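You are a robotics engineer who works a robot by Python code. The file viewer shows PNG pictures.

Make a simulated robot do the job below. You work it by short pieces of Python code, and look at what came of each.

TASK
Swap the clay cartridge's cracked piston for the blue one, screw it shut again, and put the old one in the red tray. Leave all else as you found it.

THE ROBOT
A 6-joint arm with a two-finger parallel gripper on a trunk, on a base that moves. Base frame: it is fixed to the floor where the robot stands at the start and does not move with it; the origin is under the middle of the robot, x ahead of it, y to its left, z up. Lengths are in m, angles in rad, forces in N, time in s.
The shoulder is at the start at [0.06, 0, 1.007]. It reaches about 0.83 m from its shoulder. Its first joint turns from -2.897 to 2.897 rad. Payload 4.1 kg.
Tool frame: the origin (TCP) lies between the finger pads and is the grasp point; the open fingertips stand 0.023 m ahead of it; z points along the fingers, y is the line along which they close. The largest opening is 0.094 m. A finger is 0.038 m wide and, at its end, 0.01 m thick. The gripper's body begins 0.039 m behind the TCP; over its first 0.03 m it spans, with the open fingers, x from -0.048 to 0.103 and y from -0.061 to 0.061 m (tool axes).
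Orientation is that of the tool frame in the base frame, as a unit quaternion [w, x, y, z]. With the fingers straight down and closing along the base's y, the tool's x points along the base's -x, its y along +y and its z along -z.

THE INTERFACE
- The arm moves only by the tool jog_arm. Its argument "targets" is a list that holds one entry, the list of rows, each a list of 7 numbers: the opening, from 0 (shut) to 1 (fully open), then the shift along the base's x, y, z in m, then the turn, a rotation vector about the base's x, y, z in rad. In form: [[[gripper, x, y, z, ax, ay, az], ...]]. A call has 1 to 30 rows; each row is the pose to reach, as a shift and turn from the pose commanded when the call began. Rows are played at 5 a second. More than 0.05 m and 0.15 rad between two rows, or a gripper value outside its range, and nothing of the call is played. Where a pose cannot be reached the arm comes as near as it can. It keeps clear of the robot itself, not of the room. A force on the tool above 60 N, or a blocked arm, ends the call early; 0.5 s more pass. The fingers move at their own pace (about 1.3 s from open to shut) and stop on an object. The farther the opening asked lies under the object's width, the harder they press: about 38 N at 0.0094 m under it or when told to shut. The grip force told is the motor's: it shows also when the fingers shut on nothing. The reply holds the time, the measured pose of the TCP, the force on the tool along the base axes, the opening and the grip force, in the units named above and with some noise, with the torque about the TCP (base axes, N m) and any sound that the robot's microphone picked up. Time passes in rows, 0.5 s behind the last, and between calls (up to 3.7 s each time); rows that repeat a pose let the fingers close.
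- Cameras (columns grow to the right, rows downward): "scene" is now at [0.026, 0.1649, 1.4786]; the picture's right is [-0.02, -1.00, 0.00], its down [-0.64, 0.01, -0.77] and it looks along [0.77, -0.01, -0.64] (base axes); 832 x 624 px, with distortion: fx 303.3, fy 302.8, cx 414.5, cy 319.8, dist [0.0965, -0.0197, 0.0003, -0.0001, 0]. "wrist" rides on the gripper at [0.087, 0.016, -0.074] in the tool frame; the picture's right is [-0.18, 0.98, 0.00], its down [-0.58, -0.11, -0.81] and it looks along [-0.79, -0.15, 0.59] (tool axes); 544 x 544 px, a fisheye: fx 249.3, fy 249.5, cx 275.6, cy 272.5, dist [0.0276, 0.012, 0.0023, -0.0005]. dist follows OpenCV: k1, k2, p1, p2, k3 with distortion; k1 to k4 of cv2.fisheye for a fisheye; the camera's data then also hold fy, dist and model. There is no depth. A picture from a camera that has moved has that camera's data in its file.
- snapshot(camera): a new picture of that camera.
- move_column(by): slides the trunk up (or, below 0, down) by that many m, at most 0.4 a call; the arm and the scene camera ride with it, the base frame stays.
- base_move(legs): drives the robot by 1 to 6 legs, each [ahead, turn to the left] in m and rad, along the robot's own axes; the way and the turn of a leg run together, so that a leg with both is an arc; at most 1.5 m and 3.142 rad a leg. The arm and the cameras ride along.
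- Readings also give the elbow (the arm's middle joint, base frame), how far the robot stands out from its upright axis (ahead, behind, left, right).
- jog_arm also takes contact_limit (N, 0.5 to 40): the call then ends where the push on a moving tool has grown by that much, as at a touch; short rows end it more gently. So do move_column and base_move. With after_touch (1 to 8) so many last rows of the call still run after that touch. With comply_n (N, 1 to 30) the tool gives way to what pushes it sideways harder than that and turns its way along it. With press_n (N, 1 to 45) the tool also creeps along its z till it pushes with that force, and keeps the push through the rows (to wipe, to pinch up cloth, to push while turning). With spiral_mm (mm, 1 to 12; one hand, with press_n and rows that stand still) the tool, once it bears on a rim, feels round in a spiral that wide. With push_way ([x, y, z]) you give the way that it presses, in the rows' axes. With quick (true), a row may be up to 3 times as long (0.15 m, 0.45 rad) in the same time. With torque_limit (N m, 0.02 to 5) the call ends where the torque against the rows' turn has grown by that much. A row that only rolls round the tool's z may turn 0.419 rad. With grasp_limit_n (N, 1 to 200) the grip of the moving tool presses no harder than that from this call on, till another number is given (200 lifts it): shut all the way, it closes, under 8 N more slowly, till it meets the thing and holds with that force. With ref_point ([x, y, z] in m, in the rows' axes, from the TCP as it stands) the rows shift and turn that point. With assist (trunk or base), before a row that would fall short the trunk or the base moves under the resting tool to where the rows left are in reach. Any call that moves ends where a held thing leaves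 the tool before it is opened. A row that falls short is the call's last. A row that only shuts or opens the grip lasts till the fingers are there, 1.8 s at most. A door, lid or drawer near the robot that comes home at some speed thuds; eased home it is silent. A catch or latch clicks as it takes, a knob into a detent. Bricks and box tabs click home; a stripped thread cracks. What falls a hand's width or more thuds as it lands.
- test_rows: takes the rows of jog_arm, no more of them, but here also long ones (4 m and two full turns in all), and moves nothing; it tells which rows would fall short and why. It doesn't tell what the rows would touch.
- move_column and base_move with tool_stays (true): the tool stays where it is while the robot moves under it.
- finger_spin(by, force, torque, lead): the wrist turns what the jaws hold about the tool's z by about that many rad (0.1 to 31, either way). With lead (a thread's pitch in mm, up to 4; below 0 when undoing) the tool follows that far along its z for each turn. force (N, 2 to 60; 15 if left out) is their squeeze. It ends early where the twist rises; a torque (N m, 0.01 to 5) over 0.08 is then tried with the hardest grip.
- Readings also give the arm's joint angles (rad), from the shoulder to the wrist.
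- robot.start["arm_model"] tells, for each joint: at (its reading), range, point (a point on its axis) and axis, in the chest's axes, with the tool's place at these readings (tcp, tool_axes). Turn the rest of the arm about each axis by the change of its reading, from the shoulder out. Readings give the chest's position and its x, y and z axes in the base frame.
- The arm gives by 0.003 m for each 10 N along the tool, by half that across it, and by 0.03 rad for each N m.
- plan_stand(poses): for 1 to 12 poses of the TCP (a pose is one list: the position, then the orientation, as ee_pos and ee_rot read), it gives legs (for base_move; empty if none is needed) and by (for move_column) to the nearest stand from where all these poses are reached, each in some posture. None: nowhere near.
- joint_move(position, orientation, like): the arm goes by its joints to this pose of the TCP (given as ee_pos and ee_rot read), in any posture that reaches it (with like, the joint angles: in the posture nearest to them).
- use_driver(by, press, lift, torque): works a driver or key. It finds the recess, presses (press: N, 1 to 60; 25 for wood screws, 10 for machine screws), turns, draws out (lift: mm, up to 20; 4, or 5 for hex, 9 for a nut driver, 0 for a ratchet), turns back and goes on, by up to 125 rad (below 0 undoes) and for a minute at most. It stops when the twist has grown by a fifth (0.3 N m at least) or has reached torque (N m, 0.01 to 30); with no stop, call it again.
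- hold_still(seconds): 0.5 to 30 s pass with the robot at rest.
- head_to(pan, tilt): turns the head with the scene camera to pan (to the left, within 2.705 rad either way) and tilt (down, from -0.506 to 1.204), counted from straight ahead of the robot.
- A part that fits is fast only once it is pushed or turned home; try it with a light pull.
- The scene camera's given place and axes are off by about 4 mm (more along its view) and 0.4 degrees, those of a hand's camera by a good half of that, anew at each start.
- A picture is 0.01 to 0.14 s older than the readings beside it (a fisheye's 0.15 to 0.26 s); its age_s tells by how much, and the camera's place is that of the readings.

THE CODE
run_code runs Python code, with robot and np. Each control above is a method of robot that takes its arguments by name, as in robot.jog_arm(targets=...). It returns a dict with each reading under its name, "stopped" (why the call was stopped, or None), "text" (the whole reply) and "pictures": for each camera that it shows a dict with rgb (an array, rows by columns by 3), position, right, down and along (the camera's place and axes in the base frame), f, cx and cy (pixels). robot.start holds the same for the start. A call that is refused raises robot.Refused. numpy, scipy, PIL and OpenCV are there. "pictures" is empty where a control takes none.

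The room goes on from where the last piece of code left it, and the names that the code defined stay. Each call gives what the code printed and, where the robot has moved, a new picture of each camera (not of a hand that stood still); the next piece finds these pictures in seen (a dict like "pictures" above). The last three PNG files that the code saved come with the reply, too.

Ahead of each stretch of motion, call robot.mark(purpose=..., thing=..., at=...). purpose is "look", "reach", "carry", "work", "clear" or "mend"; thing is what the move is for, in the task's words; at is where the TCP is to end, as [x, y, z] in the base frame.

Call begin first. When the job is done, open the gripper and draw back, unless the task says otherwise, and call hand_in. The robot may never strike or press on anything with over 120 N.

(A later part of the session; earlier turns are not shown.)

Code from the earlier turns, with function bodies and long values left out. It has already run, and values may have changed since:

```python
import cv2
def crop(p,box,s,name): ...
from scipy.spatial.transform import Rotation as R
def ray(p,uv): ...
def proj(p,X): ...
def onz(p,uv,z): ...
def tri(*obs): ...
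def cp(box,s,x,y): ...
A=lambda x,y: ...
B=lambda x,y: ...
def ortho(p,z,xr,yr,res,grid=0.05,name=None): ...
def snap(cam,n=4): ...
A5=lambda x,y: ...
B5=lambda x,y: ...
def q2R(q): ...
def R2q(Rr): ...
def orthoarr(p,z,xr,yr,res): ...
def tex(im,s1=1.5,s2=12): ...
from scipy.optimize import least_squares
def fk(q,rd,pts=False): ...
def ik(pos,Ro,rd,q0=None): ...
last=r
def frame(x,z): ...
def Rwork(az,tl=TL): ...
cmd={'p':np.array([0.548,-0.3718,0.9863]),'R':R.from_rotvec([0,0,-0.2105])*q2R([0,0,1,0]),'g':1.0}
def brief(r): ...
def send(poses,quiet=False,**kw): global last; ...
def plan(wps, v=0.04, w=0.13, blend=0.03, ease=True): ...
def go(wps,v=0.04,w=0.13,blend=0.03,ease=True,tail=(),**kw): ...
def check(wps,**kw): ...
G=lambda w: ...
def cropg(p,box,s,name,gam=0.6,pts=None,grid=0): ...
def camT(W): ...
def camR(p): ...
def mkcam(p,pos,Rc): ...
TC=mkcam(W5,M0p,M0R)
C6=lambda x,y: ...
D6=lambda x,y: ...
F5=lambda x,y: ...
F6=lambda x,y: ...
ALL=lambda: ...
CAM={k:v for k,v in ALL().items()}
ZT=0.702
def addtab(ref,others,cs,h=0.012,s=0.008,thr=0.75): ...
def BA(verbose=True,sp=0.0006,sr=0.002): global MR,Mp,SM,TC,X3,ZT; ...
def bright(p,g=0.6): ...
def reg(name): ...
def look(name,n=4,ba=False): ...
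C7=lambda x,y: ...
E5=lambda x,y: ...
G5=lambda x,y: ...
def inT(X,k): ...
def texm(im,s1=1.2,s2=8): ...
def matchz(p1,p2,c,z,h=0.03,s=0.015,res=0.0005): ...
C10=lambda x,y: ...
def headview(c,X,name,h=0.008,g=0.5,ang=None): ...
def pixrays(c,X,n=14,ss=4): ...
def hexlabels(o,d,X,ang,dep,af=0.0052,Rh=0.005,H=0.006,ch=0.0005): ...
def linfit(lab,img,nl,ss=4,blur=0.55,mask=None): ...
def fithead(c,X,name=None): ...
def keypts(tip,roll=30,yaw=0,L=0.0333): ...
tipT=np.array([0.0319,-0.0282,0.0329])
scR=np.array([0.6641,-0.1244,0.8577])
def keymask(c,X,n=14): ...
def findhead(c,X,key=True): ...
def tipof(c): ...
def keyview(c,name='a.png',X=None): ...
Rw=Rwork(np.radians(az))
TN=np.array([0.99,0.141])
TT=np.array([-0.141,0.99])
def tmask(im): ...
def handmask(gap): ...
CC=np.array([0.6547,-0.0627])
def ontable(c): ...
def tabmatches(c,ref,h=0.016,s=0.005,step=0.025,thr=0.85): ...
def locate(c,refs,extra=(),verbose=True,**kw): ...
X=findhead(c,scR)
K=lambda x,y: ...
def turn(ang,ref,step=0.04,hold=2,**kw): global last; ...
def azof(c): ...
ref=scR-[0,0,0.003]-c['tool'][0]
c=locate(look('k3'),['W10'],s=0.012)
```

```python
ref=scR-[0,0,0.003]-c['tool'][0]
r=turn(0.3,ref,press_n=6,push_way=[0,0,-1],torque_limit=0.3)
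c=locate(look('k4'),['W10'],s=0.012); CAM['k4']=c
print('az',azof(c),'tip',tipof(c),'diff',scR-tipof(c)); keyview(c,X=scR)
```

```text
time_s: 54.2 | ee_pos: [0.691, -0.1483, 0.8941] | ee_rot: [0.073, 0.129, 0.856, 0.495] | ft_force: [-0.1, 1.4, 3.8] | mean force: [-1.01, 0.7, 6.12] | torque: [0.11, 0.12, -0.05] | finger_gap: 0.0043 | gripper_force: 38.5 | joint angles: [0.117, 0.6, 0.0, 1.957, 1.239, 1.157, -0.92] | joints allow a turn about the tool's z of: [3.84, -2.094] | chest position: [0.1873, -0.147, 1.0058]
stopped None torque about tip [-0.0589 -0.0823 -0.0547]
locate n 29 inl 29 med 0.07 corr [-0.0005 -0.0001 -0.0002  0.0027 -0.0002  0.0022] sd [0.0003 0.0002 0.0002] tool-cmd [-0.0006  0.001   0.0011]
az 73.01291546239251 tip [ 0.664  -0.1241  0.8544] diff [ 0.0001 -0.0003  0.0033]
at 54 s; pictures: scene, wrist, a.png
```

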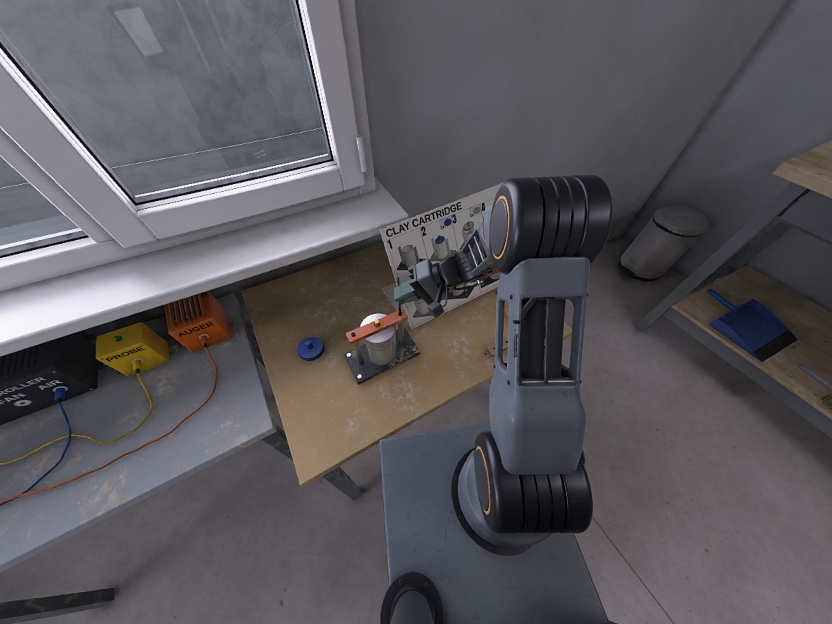

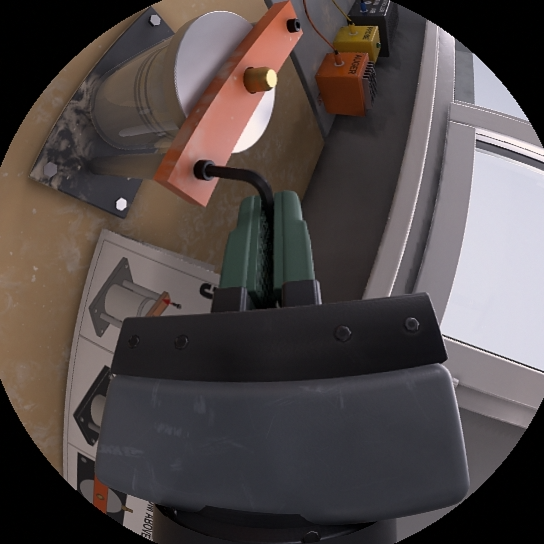

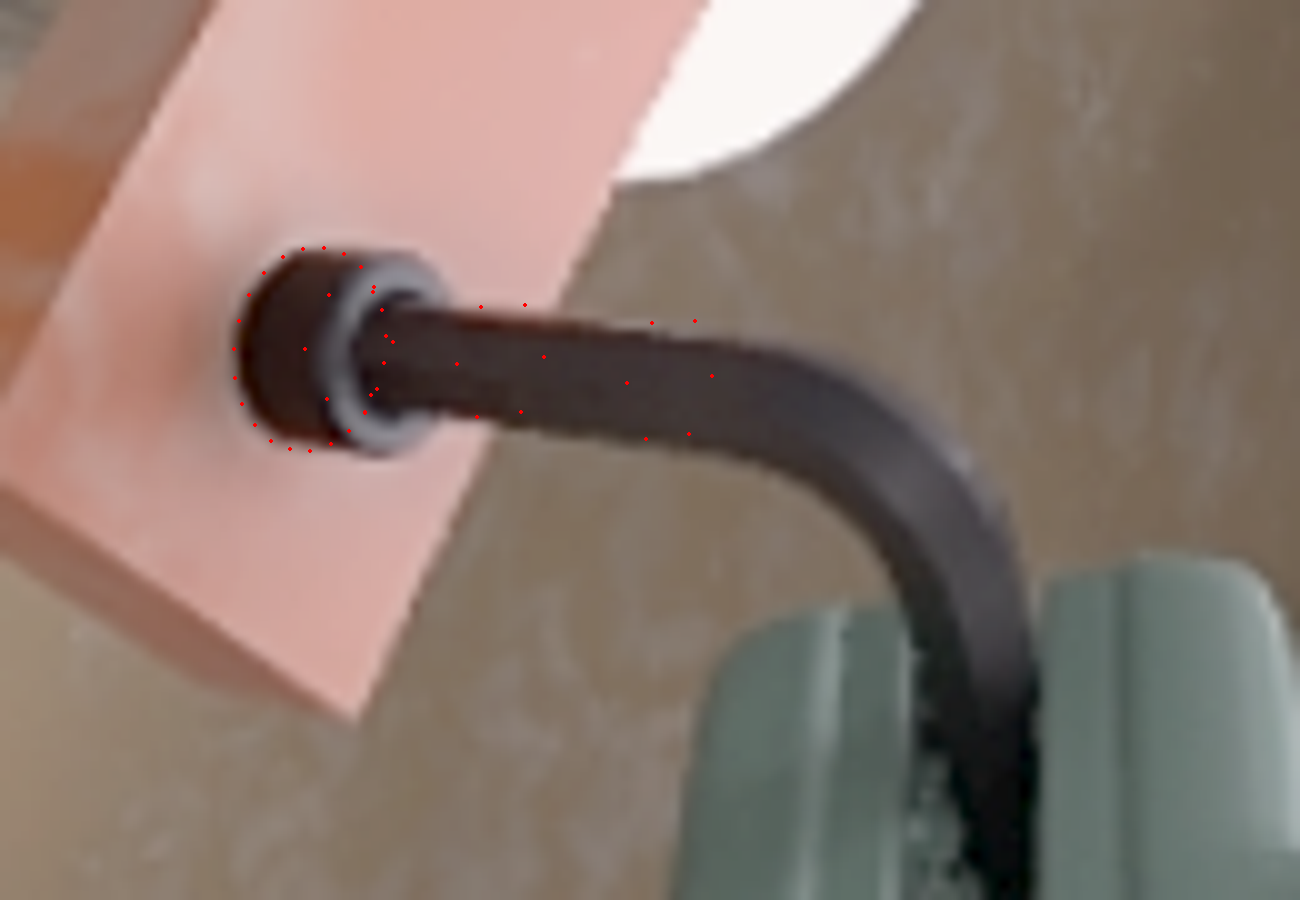

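```python
scL=findhead(CAM['k4'],onz(CAM['k4'],(297,25.5),scR[2]),key=False); print(scL,np.linalg.norm(scL-scR))
robot.mark(purpose="carry",thing="hex key to the left screw",at=list(map(float,scL+[0,0,0.015]-Rwork(np.radians(70)).apply(tipT))))
Rw=Rwork(np.radians(73))
r=go([(cmd['p']+[0,0,0.006],cmd['R'],0),(cmd['p']+[0,0,0.024],cmd['R'],0)],v=0.01)
c=locate(look('k5',8),['W10'],s=0.008); CAM['k5']=c
fithead(c,scR,'a.png'); headview(c,scR,'b.png'); keyview(c,'c.png')
```

```text
[ 0.6455 -0.0004  0.8577] 0.1254334934898173
time_s: 55.6 | ee_pos: [0.691, -0.1478, 0.9171] | ee_rot: [0.075, 0.128, 0.857, 0.493] | ft_force: [0.3, 0.0, 0.0] | torque: [-0.01, 0.0, 0.02] | finger_gap: 0.0043 | gripper_force: 37.9 | joint angles: [0.115, 0.543, 0.0, 1.962, 1.218, 1.169, -0.871] | joints allow a turn about the tool's z of: [3.84, -2.094] | chest position: [0.1876, -0.147, 1.0058]
stopped: None  meas-cmd [ 0.      0.0005 -0.001 ] [-0.0033 -0.0015 -0.0176]
locate n 32 inl 32 med 0.06 corr [ 0.      0.0021  0.0008 -0.0008 -0.0013  0.0008] sd [0.0003 0.0002 0.0002] tool-cmd [-0.0009  0.0013 -0.0004]
centre [ 0.6637 -0.1245  0.8577] H 0.0058 [(0, np.float64(129.7)), (5, np.float64(117.1)), (10, np.float64(106.9)), (15, np.float64(104.8)), (20, np.float64(100.8)), (25, np.float64(105.2)), (30, np.float64(113.3)), (35, np.float64(130.7)), (40, np.float64(142.1)), (45, np.float64(146.7)), (50, np.float64(140.3)), (55, np.float64(141.7))]
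(np.float64(0.10079725658585195), 20, array([0.0347, 0.2551, 2.7895, 6.064 ]))
at 56 s; pictures: scene, wrist, a.png, b.png, c.png
```

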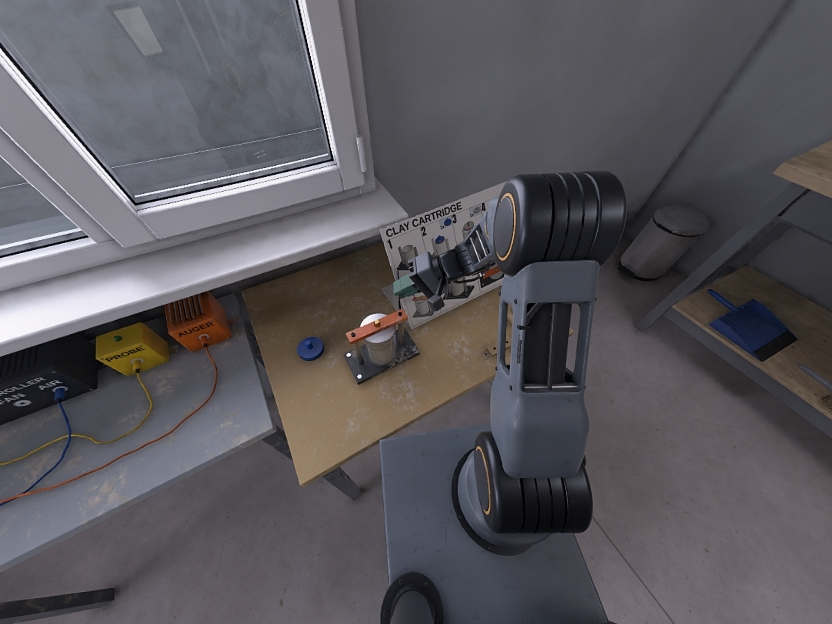

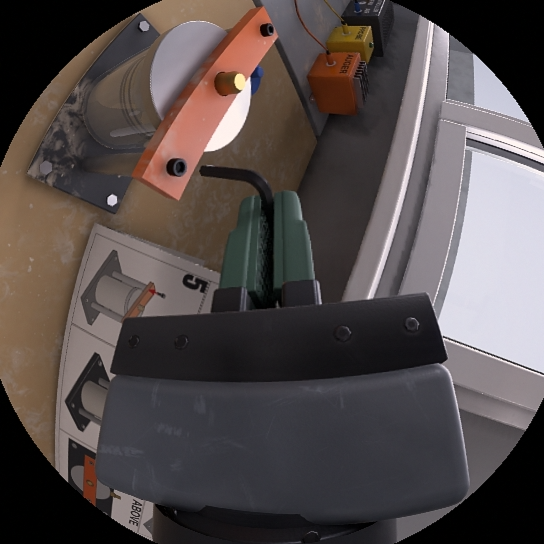

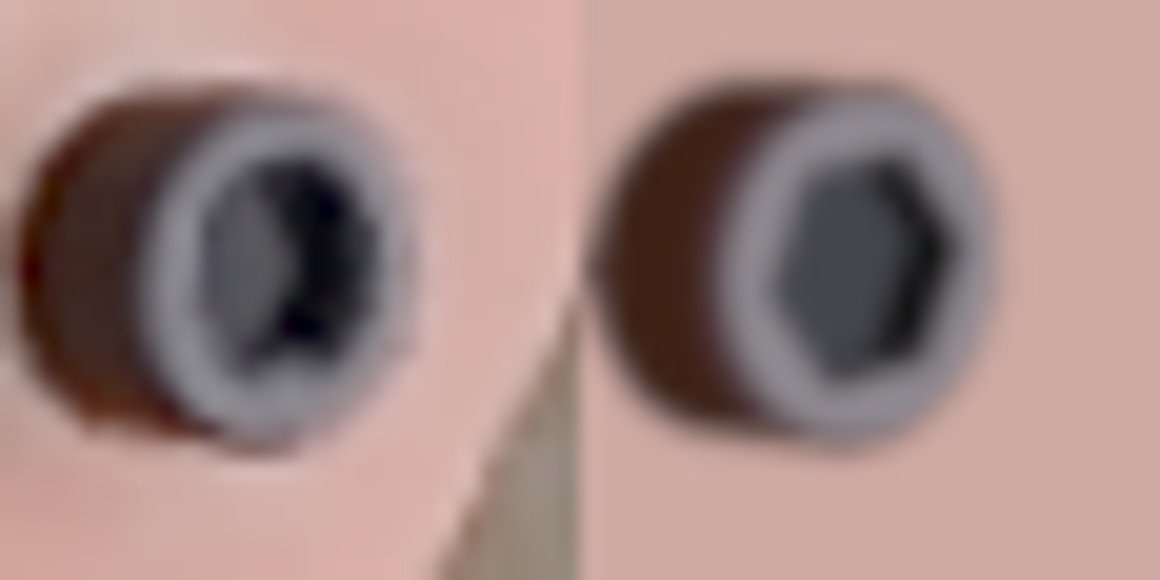

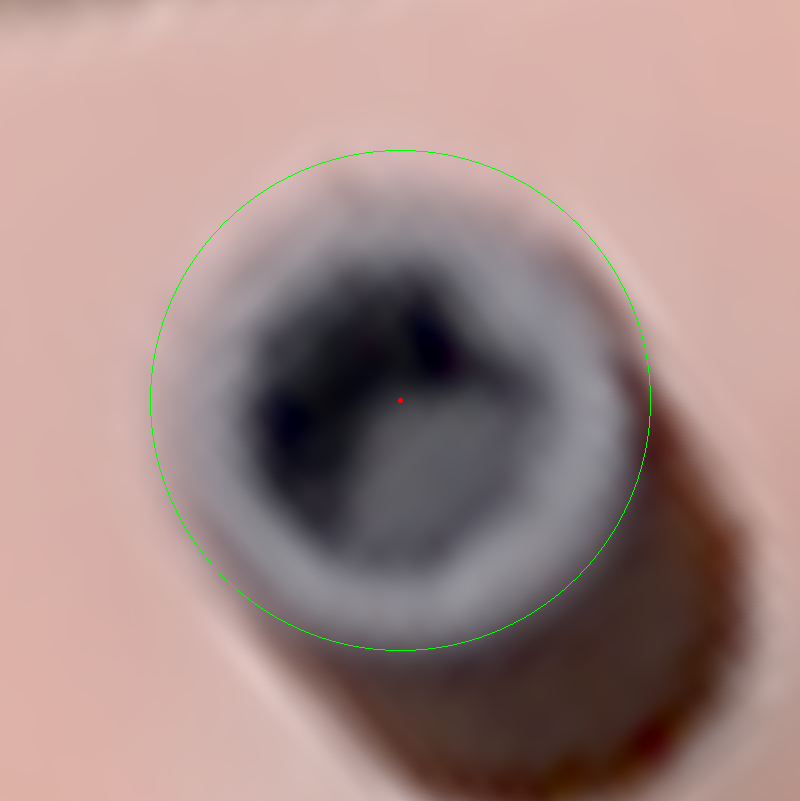

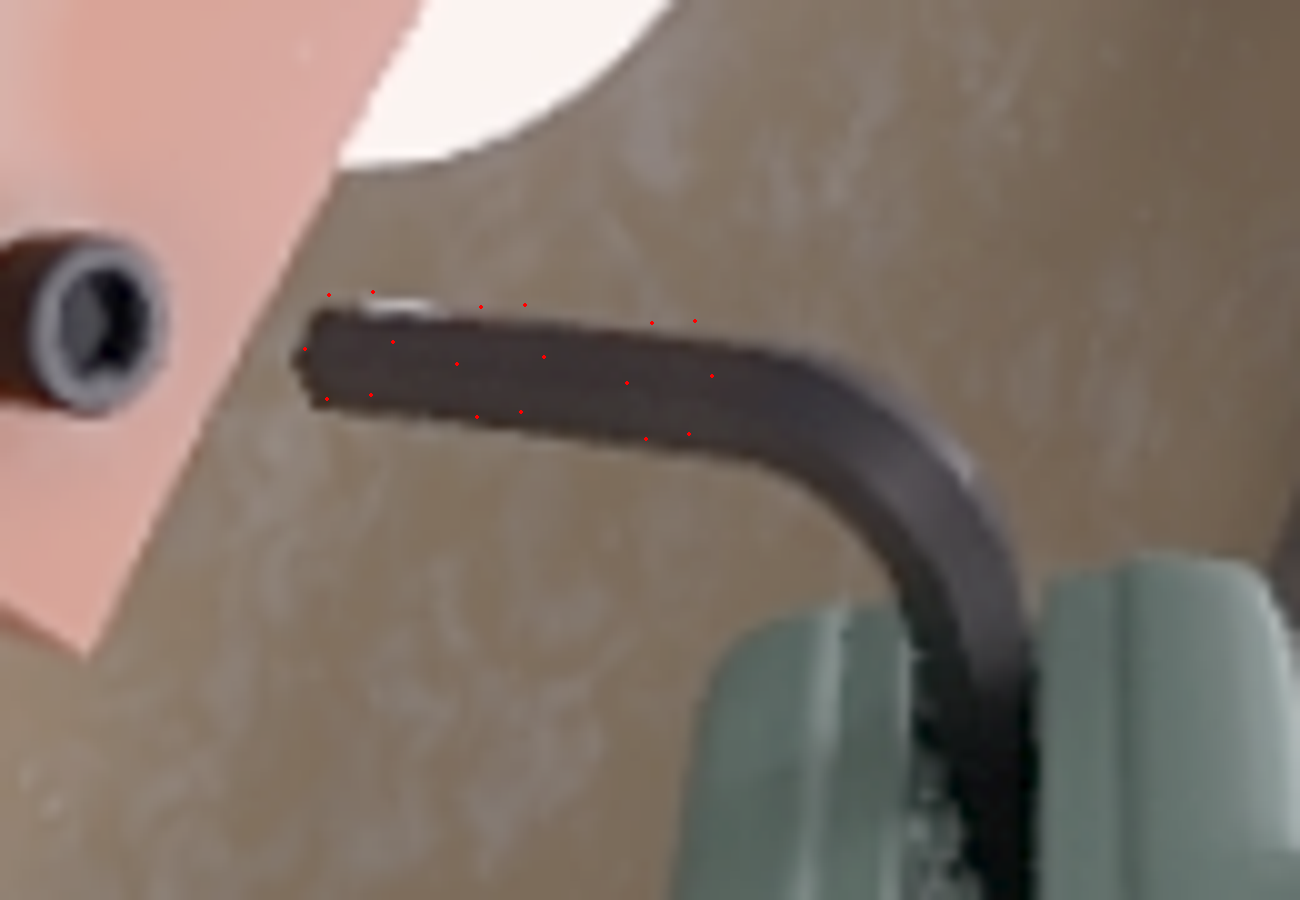

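```python
uv=proj(TC,tipT)+[-0.9,1.05]
s=least_squares(lambda x:proj(TC,tipT+[x[0],0,x[1]])-uv,[0,0],x_scale=0.001); print(s.x); tipT=tipT+[s.x[0],0,s.x[1]]
cmd['R']=R.from_rotvec([-0.003,-0.002,-0.017])*cmd['R']
Rw=Rwork(np.radians(65)); pw=scL+[0,0,0.018]-Rw.apply(tipT)
r=go([(pw+[0,0,0.001],Rw,0)],v=0.03)
c=locate(look('k6',8),['W10','k5'],s=0.008); CAM['k6']=c
Xn,ang=fithead(c,scL,'a.png'); headview(c,scL,'b.png'); keyview(c,'c.png'); print(tipof(c))
```

```text
[ 0.0003 -0.0015]
time_s: 57.4 | ee_pos: [0.6706, -0.0241, 0.9158] | ee_rot: [0.108, 0.187, 0.846, 0.487] | ft_force: [0.1, -0.5, 0.5] | torque: [-0.02, -0.01, -0.01] | finger_gap: 0.0043 | gripper_force: 37.7 | joint angles: [-0.199, 0.412, 0.0, 2.201, 1.639, 0.913, -0.951] | joints allow a turn about the tool's z of: [3.84, -1.92] | chest position: [0.1875, -0.147, 1.0058]
stopped: None  meas-cmd [ 0.0014  0.0017 -0.001 ] [-0.0024  0.0005  0.0009]
locate n 38 inl 38 med 0.06 corr [ 0.0023 -0.0008  0.0008  0.0008 -0.0015  0.0047] sd [0.0003 0.0002 0.0002] tool-cmd [0.0013 0.0014 0.    ]
centre [ 0.6455 -0.0013  0.8577] H 0.0058 [(0, np.float64(110.4)), (5, np.float64(124.5)), (10, np.float64(96.9)), (15, np.float64(123.4)), (20, np.float64(124.2)), (25, np.float64(129.0)), (30, np.float64(139.4)), (35, np.float64(140.4)), (40, np.float64(139.0)), (45, np.float64(148.8)), (50, np.float64(142.7)), (55, np.float64(151.8))]
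(np.float64(0.09689978793288584), 10, array([0.1042, 0.255 , 4.2085, 6.0017]))
[0.6466 0.0008 0.8767]
at 57 s; pictures: scene, wrist, a.png, b.png, c.png
```

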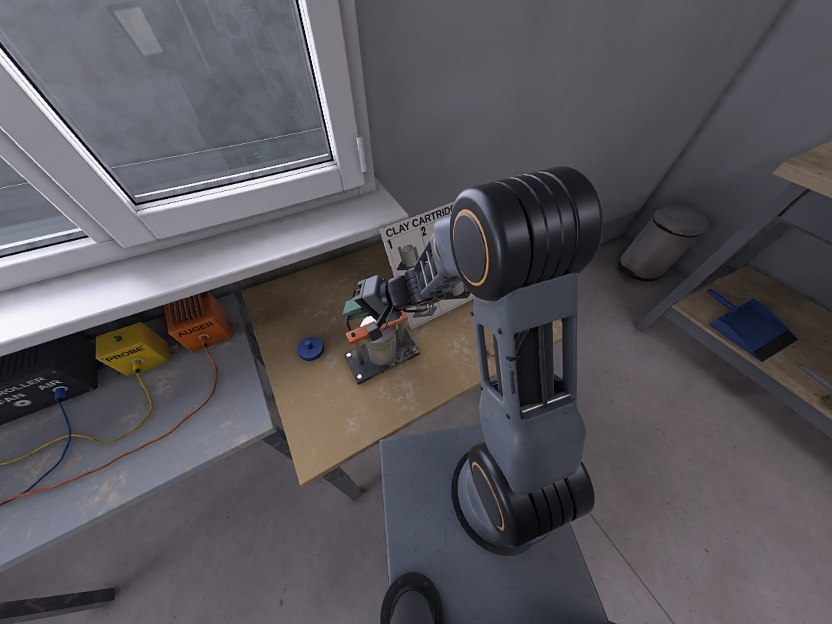

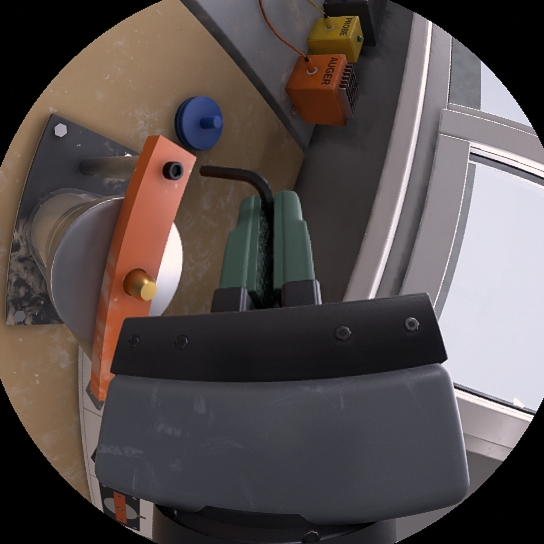

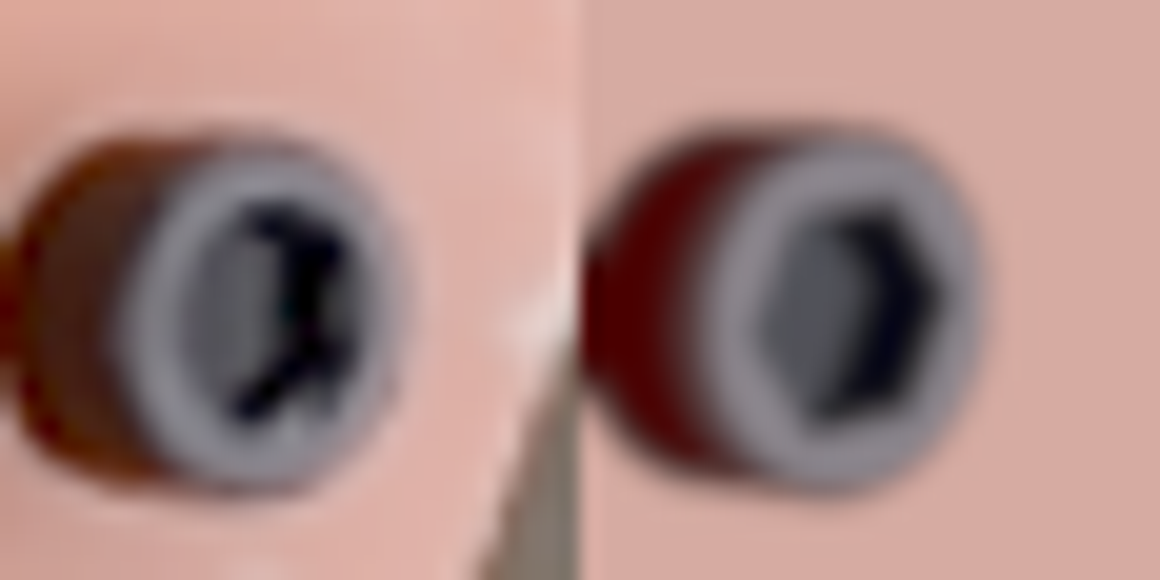

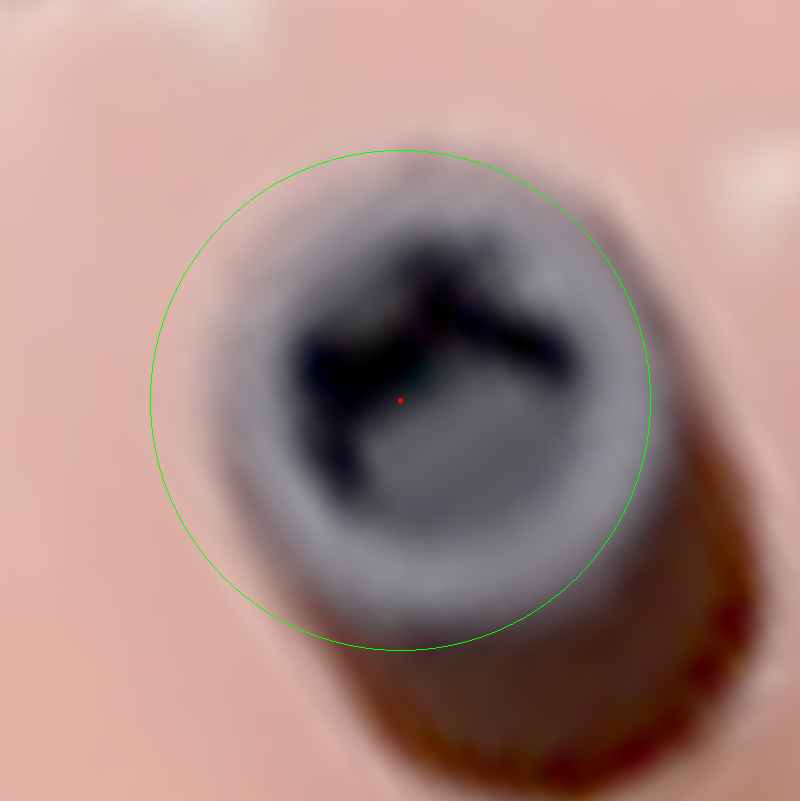

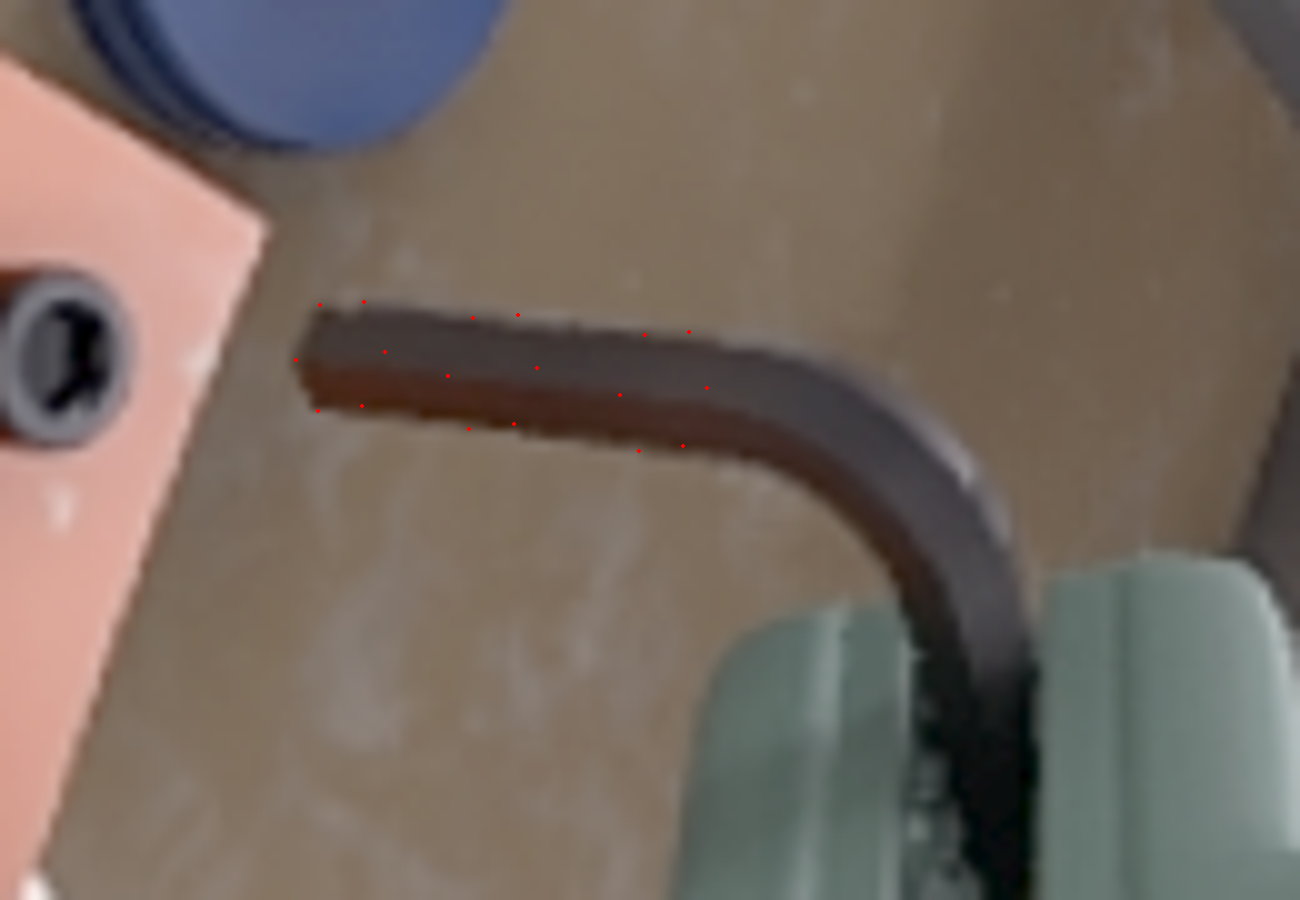

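```python
scL=np.array([0.6455,-0.0012,0.8577])
Rw=Rwork(np.radians(40)); pw=scL+[0,0,0.003]-Rw.apply(tipT)
robot.mark(purpose="work",thing="left screw of the clay cartridge",at=list(map(float,pw-[0,0,0.006])))
r=go([(pw-[0.0013,0.0007,0],Rw,0)],v=0.01,w=0.09)
c=locate(look('k7'),['k6'],s=0.008); CAM['k7']=c; X=findhead(c,scL); print('head',X,'tip',tipof(c),'diff',X-tipof(c)); keyview(c,X=X)
```

```text
time_s: 59.3 | ee_pos: [0.6557, -0.036, 0.9017] | ee_rot: [0.209, 0.366, 0.785, 0.454] | ft_force: [0.3, -0.5, -0.6] | torque: [-0.03, -0.01, -0.02] | finger_gap: 0.0043 | gripper_force: 38.0 | joint angles: [-0.298, 0.333, 0.0, 2.433, 2.33, 0.759, -1.255] | joints allow a turn about the tool's z of: [4.189, -1.745] | chest position: [0.1866, -0.1474, 1.0061]
stopped: None  meas-cmd [ 0.0008 -0.001   0.0009] [0.0029 0.0031 0.0025]
locate n 17 inl 17 med 0.06 corr [0.0001 0.0006 0.001  0.0013 0.0025 0.0042] sd [0.0003 0.0003 0.0005] tool-cmd [-0.0004  0.0019  0.0018]
head [ 0.6459 -0.0014  0.8577] tip [0.6435 0.0001 0.8626] diff [ 0.0025 -0.0015 -0.0049]
at 59 s; pictures: scene, wrist, a.png
```

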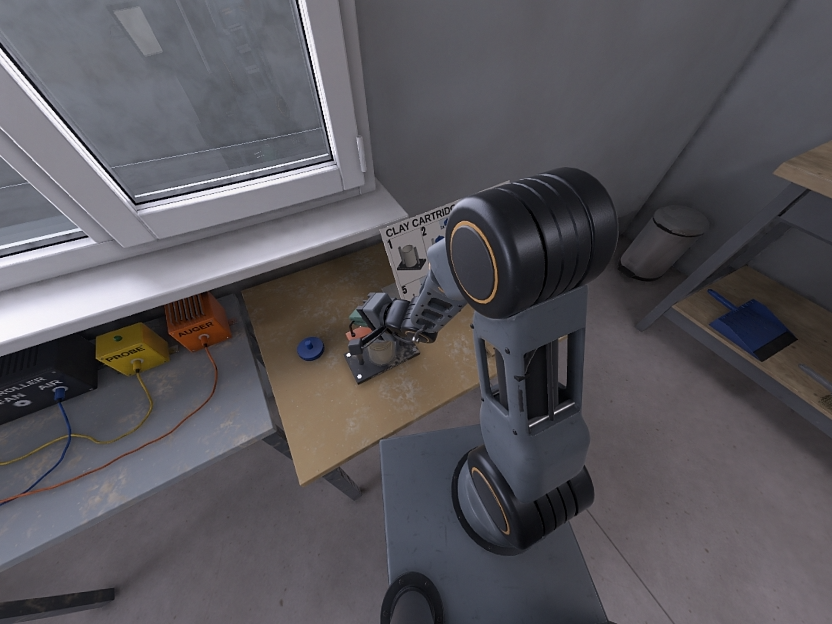

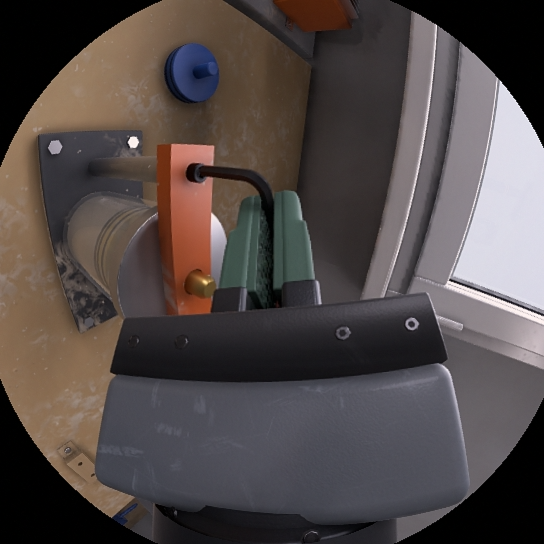

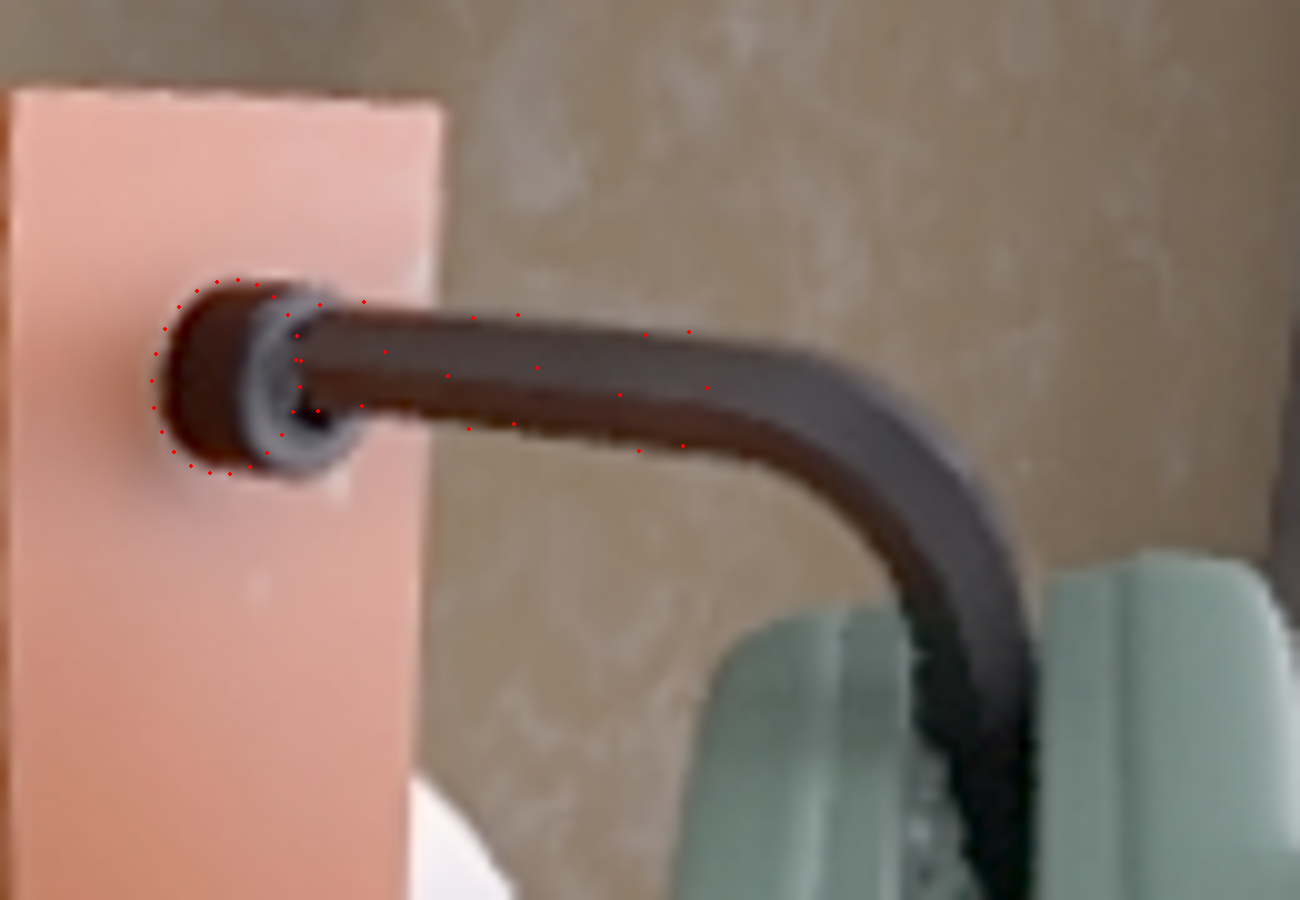

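```python
r=send([(cmd['p']+[0.0022,-0.0014,-0.0015],Rw,0),(cmd['p']+[0.0022,-0.0014,-0.003],Rw,0)])
c=locate(look('k8'),['k7','k6']); X=findhead(c,scL); d=X-tipof(c); print(X,d)
if np.hypot(*d[:2])>0.0006: r=send([(cmd['p']+[0.7*d[0],0.7*d[1],0],Rw,0)])
r=send([(cmd['p'],Rw,0)]*4,press_n=6,push_way=[0,0,-1])
c=locate(look('k9'),['k7','k6']); CAM['k9']=c
print('tip',tipof(c),'diff',scL-tipof(c)); keyview(c,X=scL)
```

```text
time_s: 59.8 | ee_pos: [0.6586, -0.0361, 0.8969] | ee_rot: [0.21, 0.365, 0.785, 0.455] | ft_force: [0.8, 0.6, 4.2] | torque: [0.16, 0.02, -0.01] | finger_gap: 0.0043 | gripper_force: 38.0 | joint angles: [-0.291, 0.349, 0.0, 2.424, 2.327, 0.768, -1.258] | joints allow a turn about the tool's z of: [4.189, -1.745] | chest position: [0.1863, -0.1474, 1.0062]
stopped: None  meas-cmd [ 0.0015  0.0003 -0.0009] [ 0.0033 -0.0002  0.0036]
locate n 77 inl 76 med 0.06 corr [ 0.0003  0.0009  0.0011 -0.0015  0.0035  0.0021] sd [0.0001 0.0001 0.0001] tool-cmd [-0.0003  0.0021  0.0025]
[ 0.646  -0.0013  0.8577] [ 0.0003 -0.0001 -0.0026]
time_s: 60.8 | ee_pos: [0.6586, -0.0363, 0.8967] | ee_rot: [0.208, 0.367, 0.783, 0.457] | ft_force: [0.5, -0.7, 6.0] | mean force: [-0.19, -0.08, 5.3] | torque: [0.18, 0.09, -0.03] | finger_gap: 0.0043 | gripper_force: 38.3 | joint angles: [-0.29, 0.351, 0.0, 2.423, 2.325, 0.773, -1.255] | joints allow a turn about the tool's z of: [4.189, -1.745] | chest position: [0.1862, -0.1475, 1.0062]
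stopped: None  meas-cmd [0. 0. 0.] [0.0106 0.0025 0.0017]
locate n 88 inl 87 med 0.06 corr [0.0013 0.0006 0.0016 0.0016 0.0009 0.0023] sd [0.0001 0.0001 0.0001] tool-cmd [-0.001   0.0019  0.0027]
tip [ 0.6466 -0.001   0.8597] diff [-0.0011 -0.0002 -0.002 ]
at 61 s; pictures: scene, wrist, a.png
```

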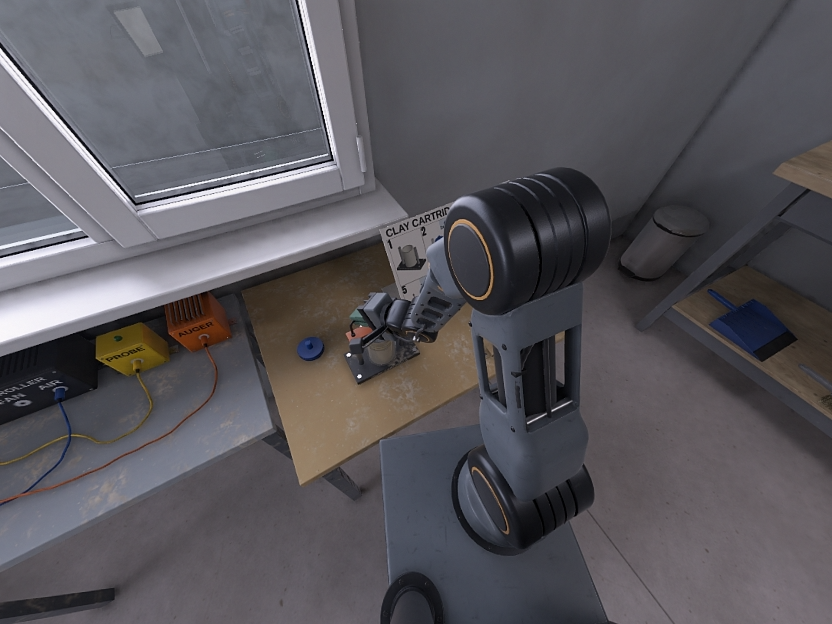

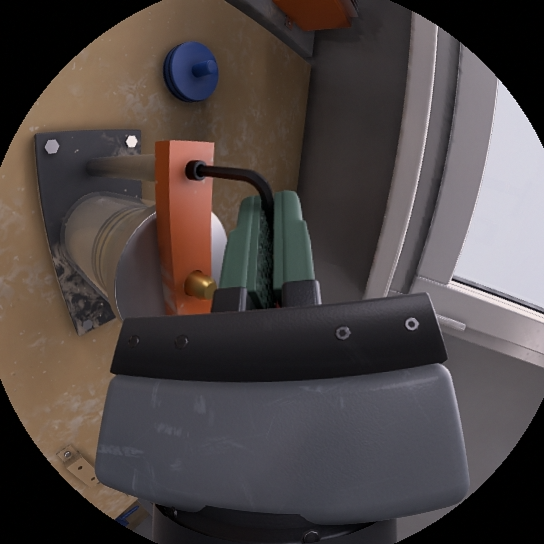

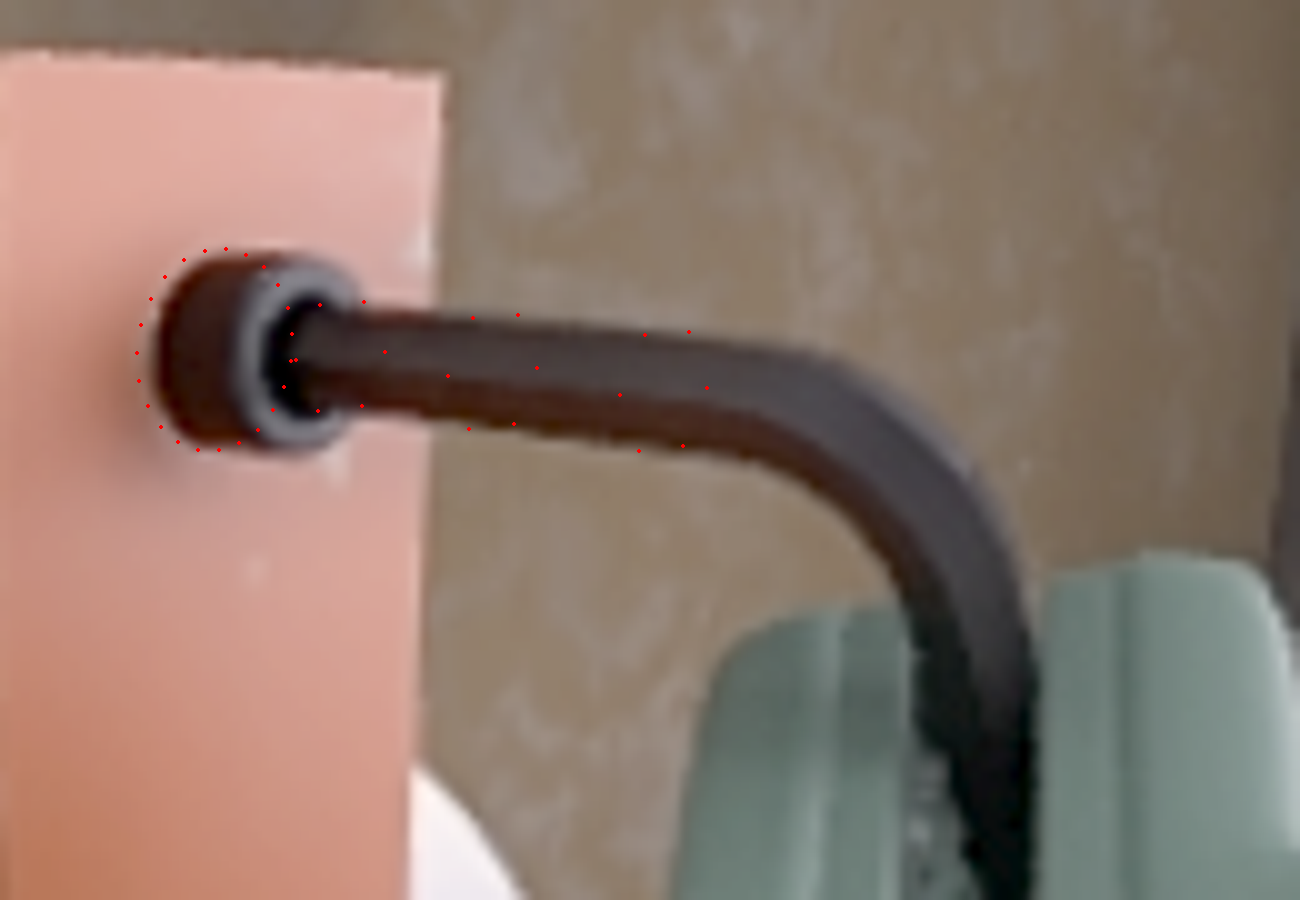

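```python
p0=cmd['p'].copy()
r=send([(p0+np.array([-0.002,-0.0004,0])*t,Rw,0) for t in(0.33,0.66,1,1,1,1)],press_n=5,push_way=[0,0,-1])
c=locate(look('k10'),['k7','k6']); CAM['k10']=c
print('tip',tipof(c),'diff',scL-tipof(c)); keyview(c,X=scL)
```

```text
time_s: 62.3 | ee_pos: [0.6566, -0.0372, 0.8953] | ee_rot: [0.21, 0.367, 0.784, 0.454] | ft_force: [-0.6, -0.1, -0.1] | mean force: [1.17, -0.05, 0.44] | torque: [0.0, -0.04, 0.0] | finger_gap: 0.0043 | gripper_force: 37.6 | joint angles: [-0.293, 0.354, 0.0, 2.429, 2.339, 0.773, -1.272] | joints allow a turn about the tool's z of: [4.189, -1.745] | chest position: [0.1865, -0.1474, 1.0061]
stopped: None  meas-cmd [0. 0. 0.] [ 0.0035  0.002  -0.0007]
locate n 80 inl 80 med 0.06 corr [0.     0.0011 0.0017 0.002  0.0005 0.0016] sd [0.0001 0.0001 0.0001] tool-cmd [-0.0009  0.0028  0.0019]
tip [ 0.6447 -0.0013  0.8572] diff [0.0008 0.0001 0.0005]
at 62 s; pictures: scene, wrist, a.png
```

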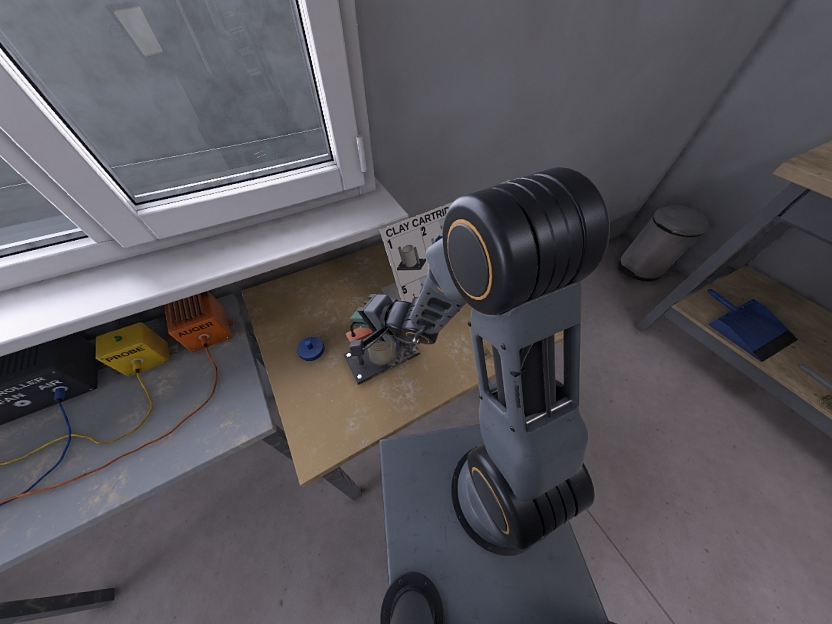

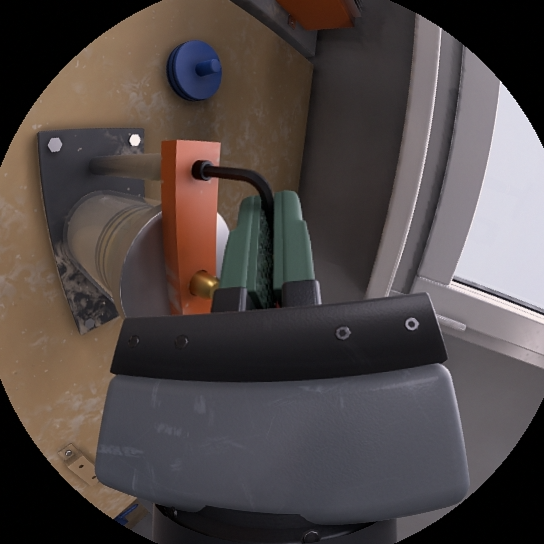

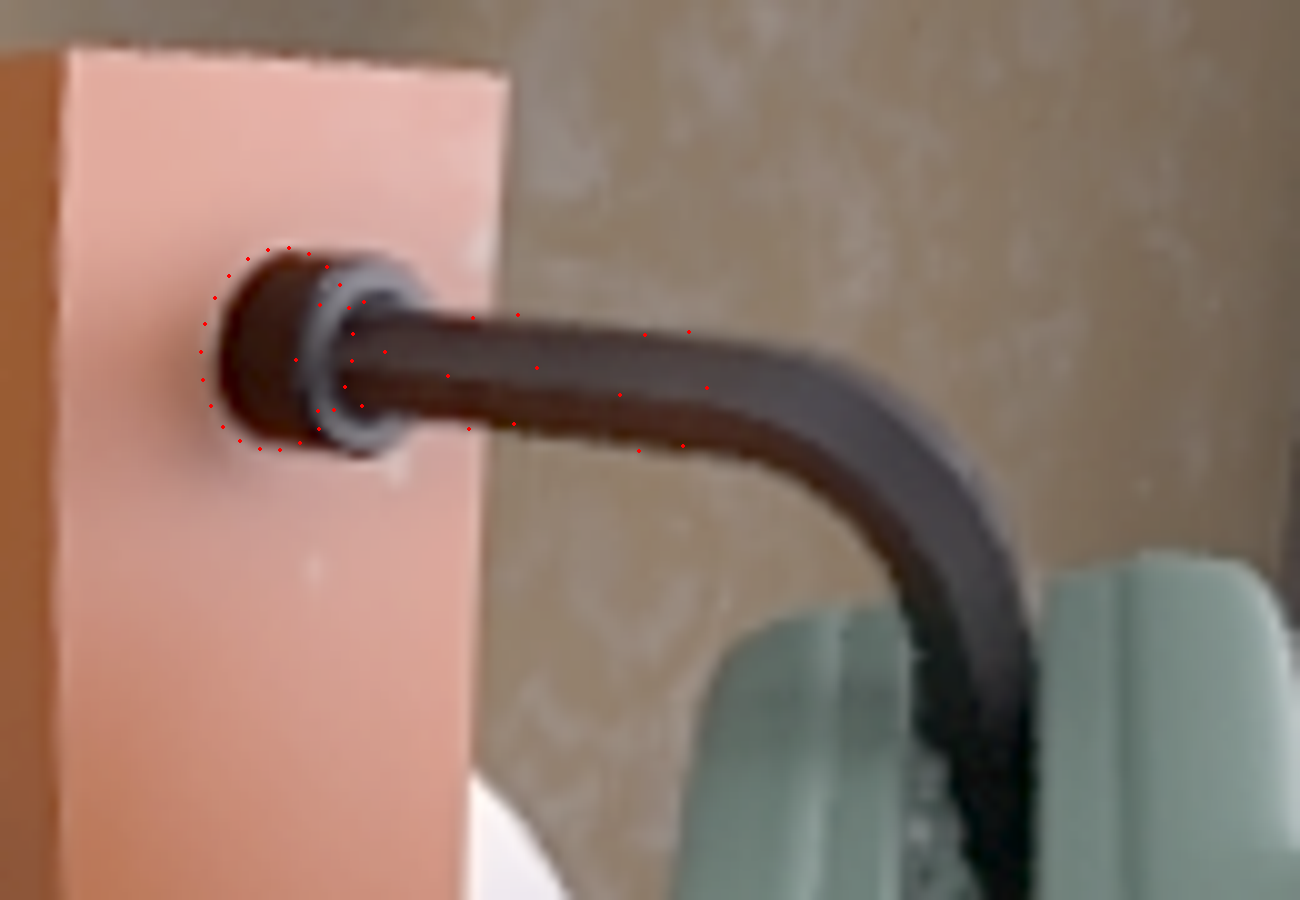

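```python
scL=np.array([0.6459,-0.0013,0.8577])
r=send([(cmd['p']-[0,0,0.001],Rw,0)]*2,press_n=6,push_way=[0,0,-1])
ref=scL-c['tool'][0]
r=turn(0.3,ref,step=0.02,hold=0,press_n=6,push_way=[0,0,-1],torque_limit=0.15)
c=locate(look('k11'),['k7','k6'],s=0.008); CAM['k11']=c
print('az',azof(c),'tip',tipof(c),'diff',scL-tipof(c)); keyview(c,X=scL)
```

```text
time_s: 62.9 | ee_pos: [0.6564, -0.0364, 0.8942] | ee_rot: [0.209, 0.366, 0.783, 0.458] | ft_force: [0.8, 2.1, 6.2] | torque: [0.31, 0.08, -0.03] | finger_gap: 0.0043 | gripper_force: 38.1 | joint angles: [-0.288, 0.363, 0.0, 2.429, 2.335, 0.791, -1.272] | joints allow a turn about the tool's z of: [4.189, -1.571] | chest position: [0.1862, -0.1474, 1.0063]
stopped: None  meas-cmd [0. 0. 0.] [ 0.011  -0.0007  0.0028]
time_s: 66.3 | ee_pos: [0.6646, -0.0327, 0.8945] | ee_rot: [0.14, 0.246, 0.829, 0.483] | ft_force: [2.4, 0.2, 5.3] | torque: [0.21, 0.04, -0.08] | finger_gap: 0.0043 | gripper_force: 38.1 | joint angles: [-0.204, 0.436, 0.0, 2.281, 1.861, 0.873, -1.093] | joints allow a turn about the tool's z of: [4.014, -1.92] | chest position: [0.1862, -0.1474, 1.0062]
stopped None torque about tip [ 0.0496  0.0333 -0.0071]
locate n 41 inl 39 med 0.05 corr [-0.0002  0.0016  0.0004  0.0015 -0.0036 -0.0049] sd [0.0002 0.0003 0.0001] tool-cmd [-0.      0.0021  0.0012]
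az 56.83253110293154 tip [ 0.6448 -0.0018  0.8557] diff [0.0011 0.0005 0.002 ]
at 66 s; pictures: scene, wrist, a.png
```

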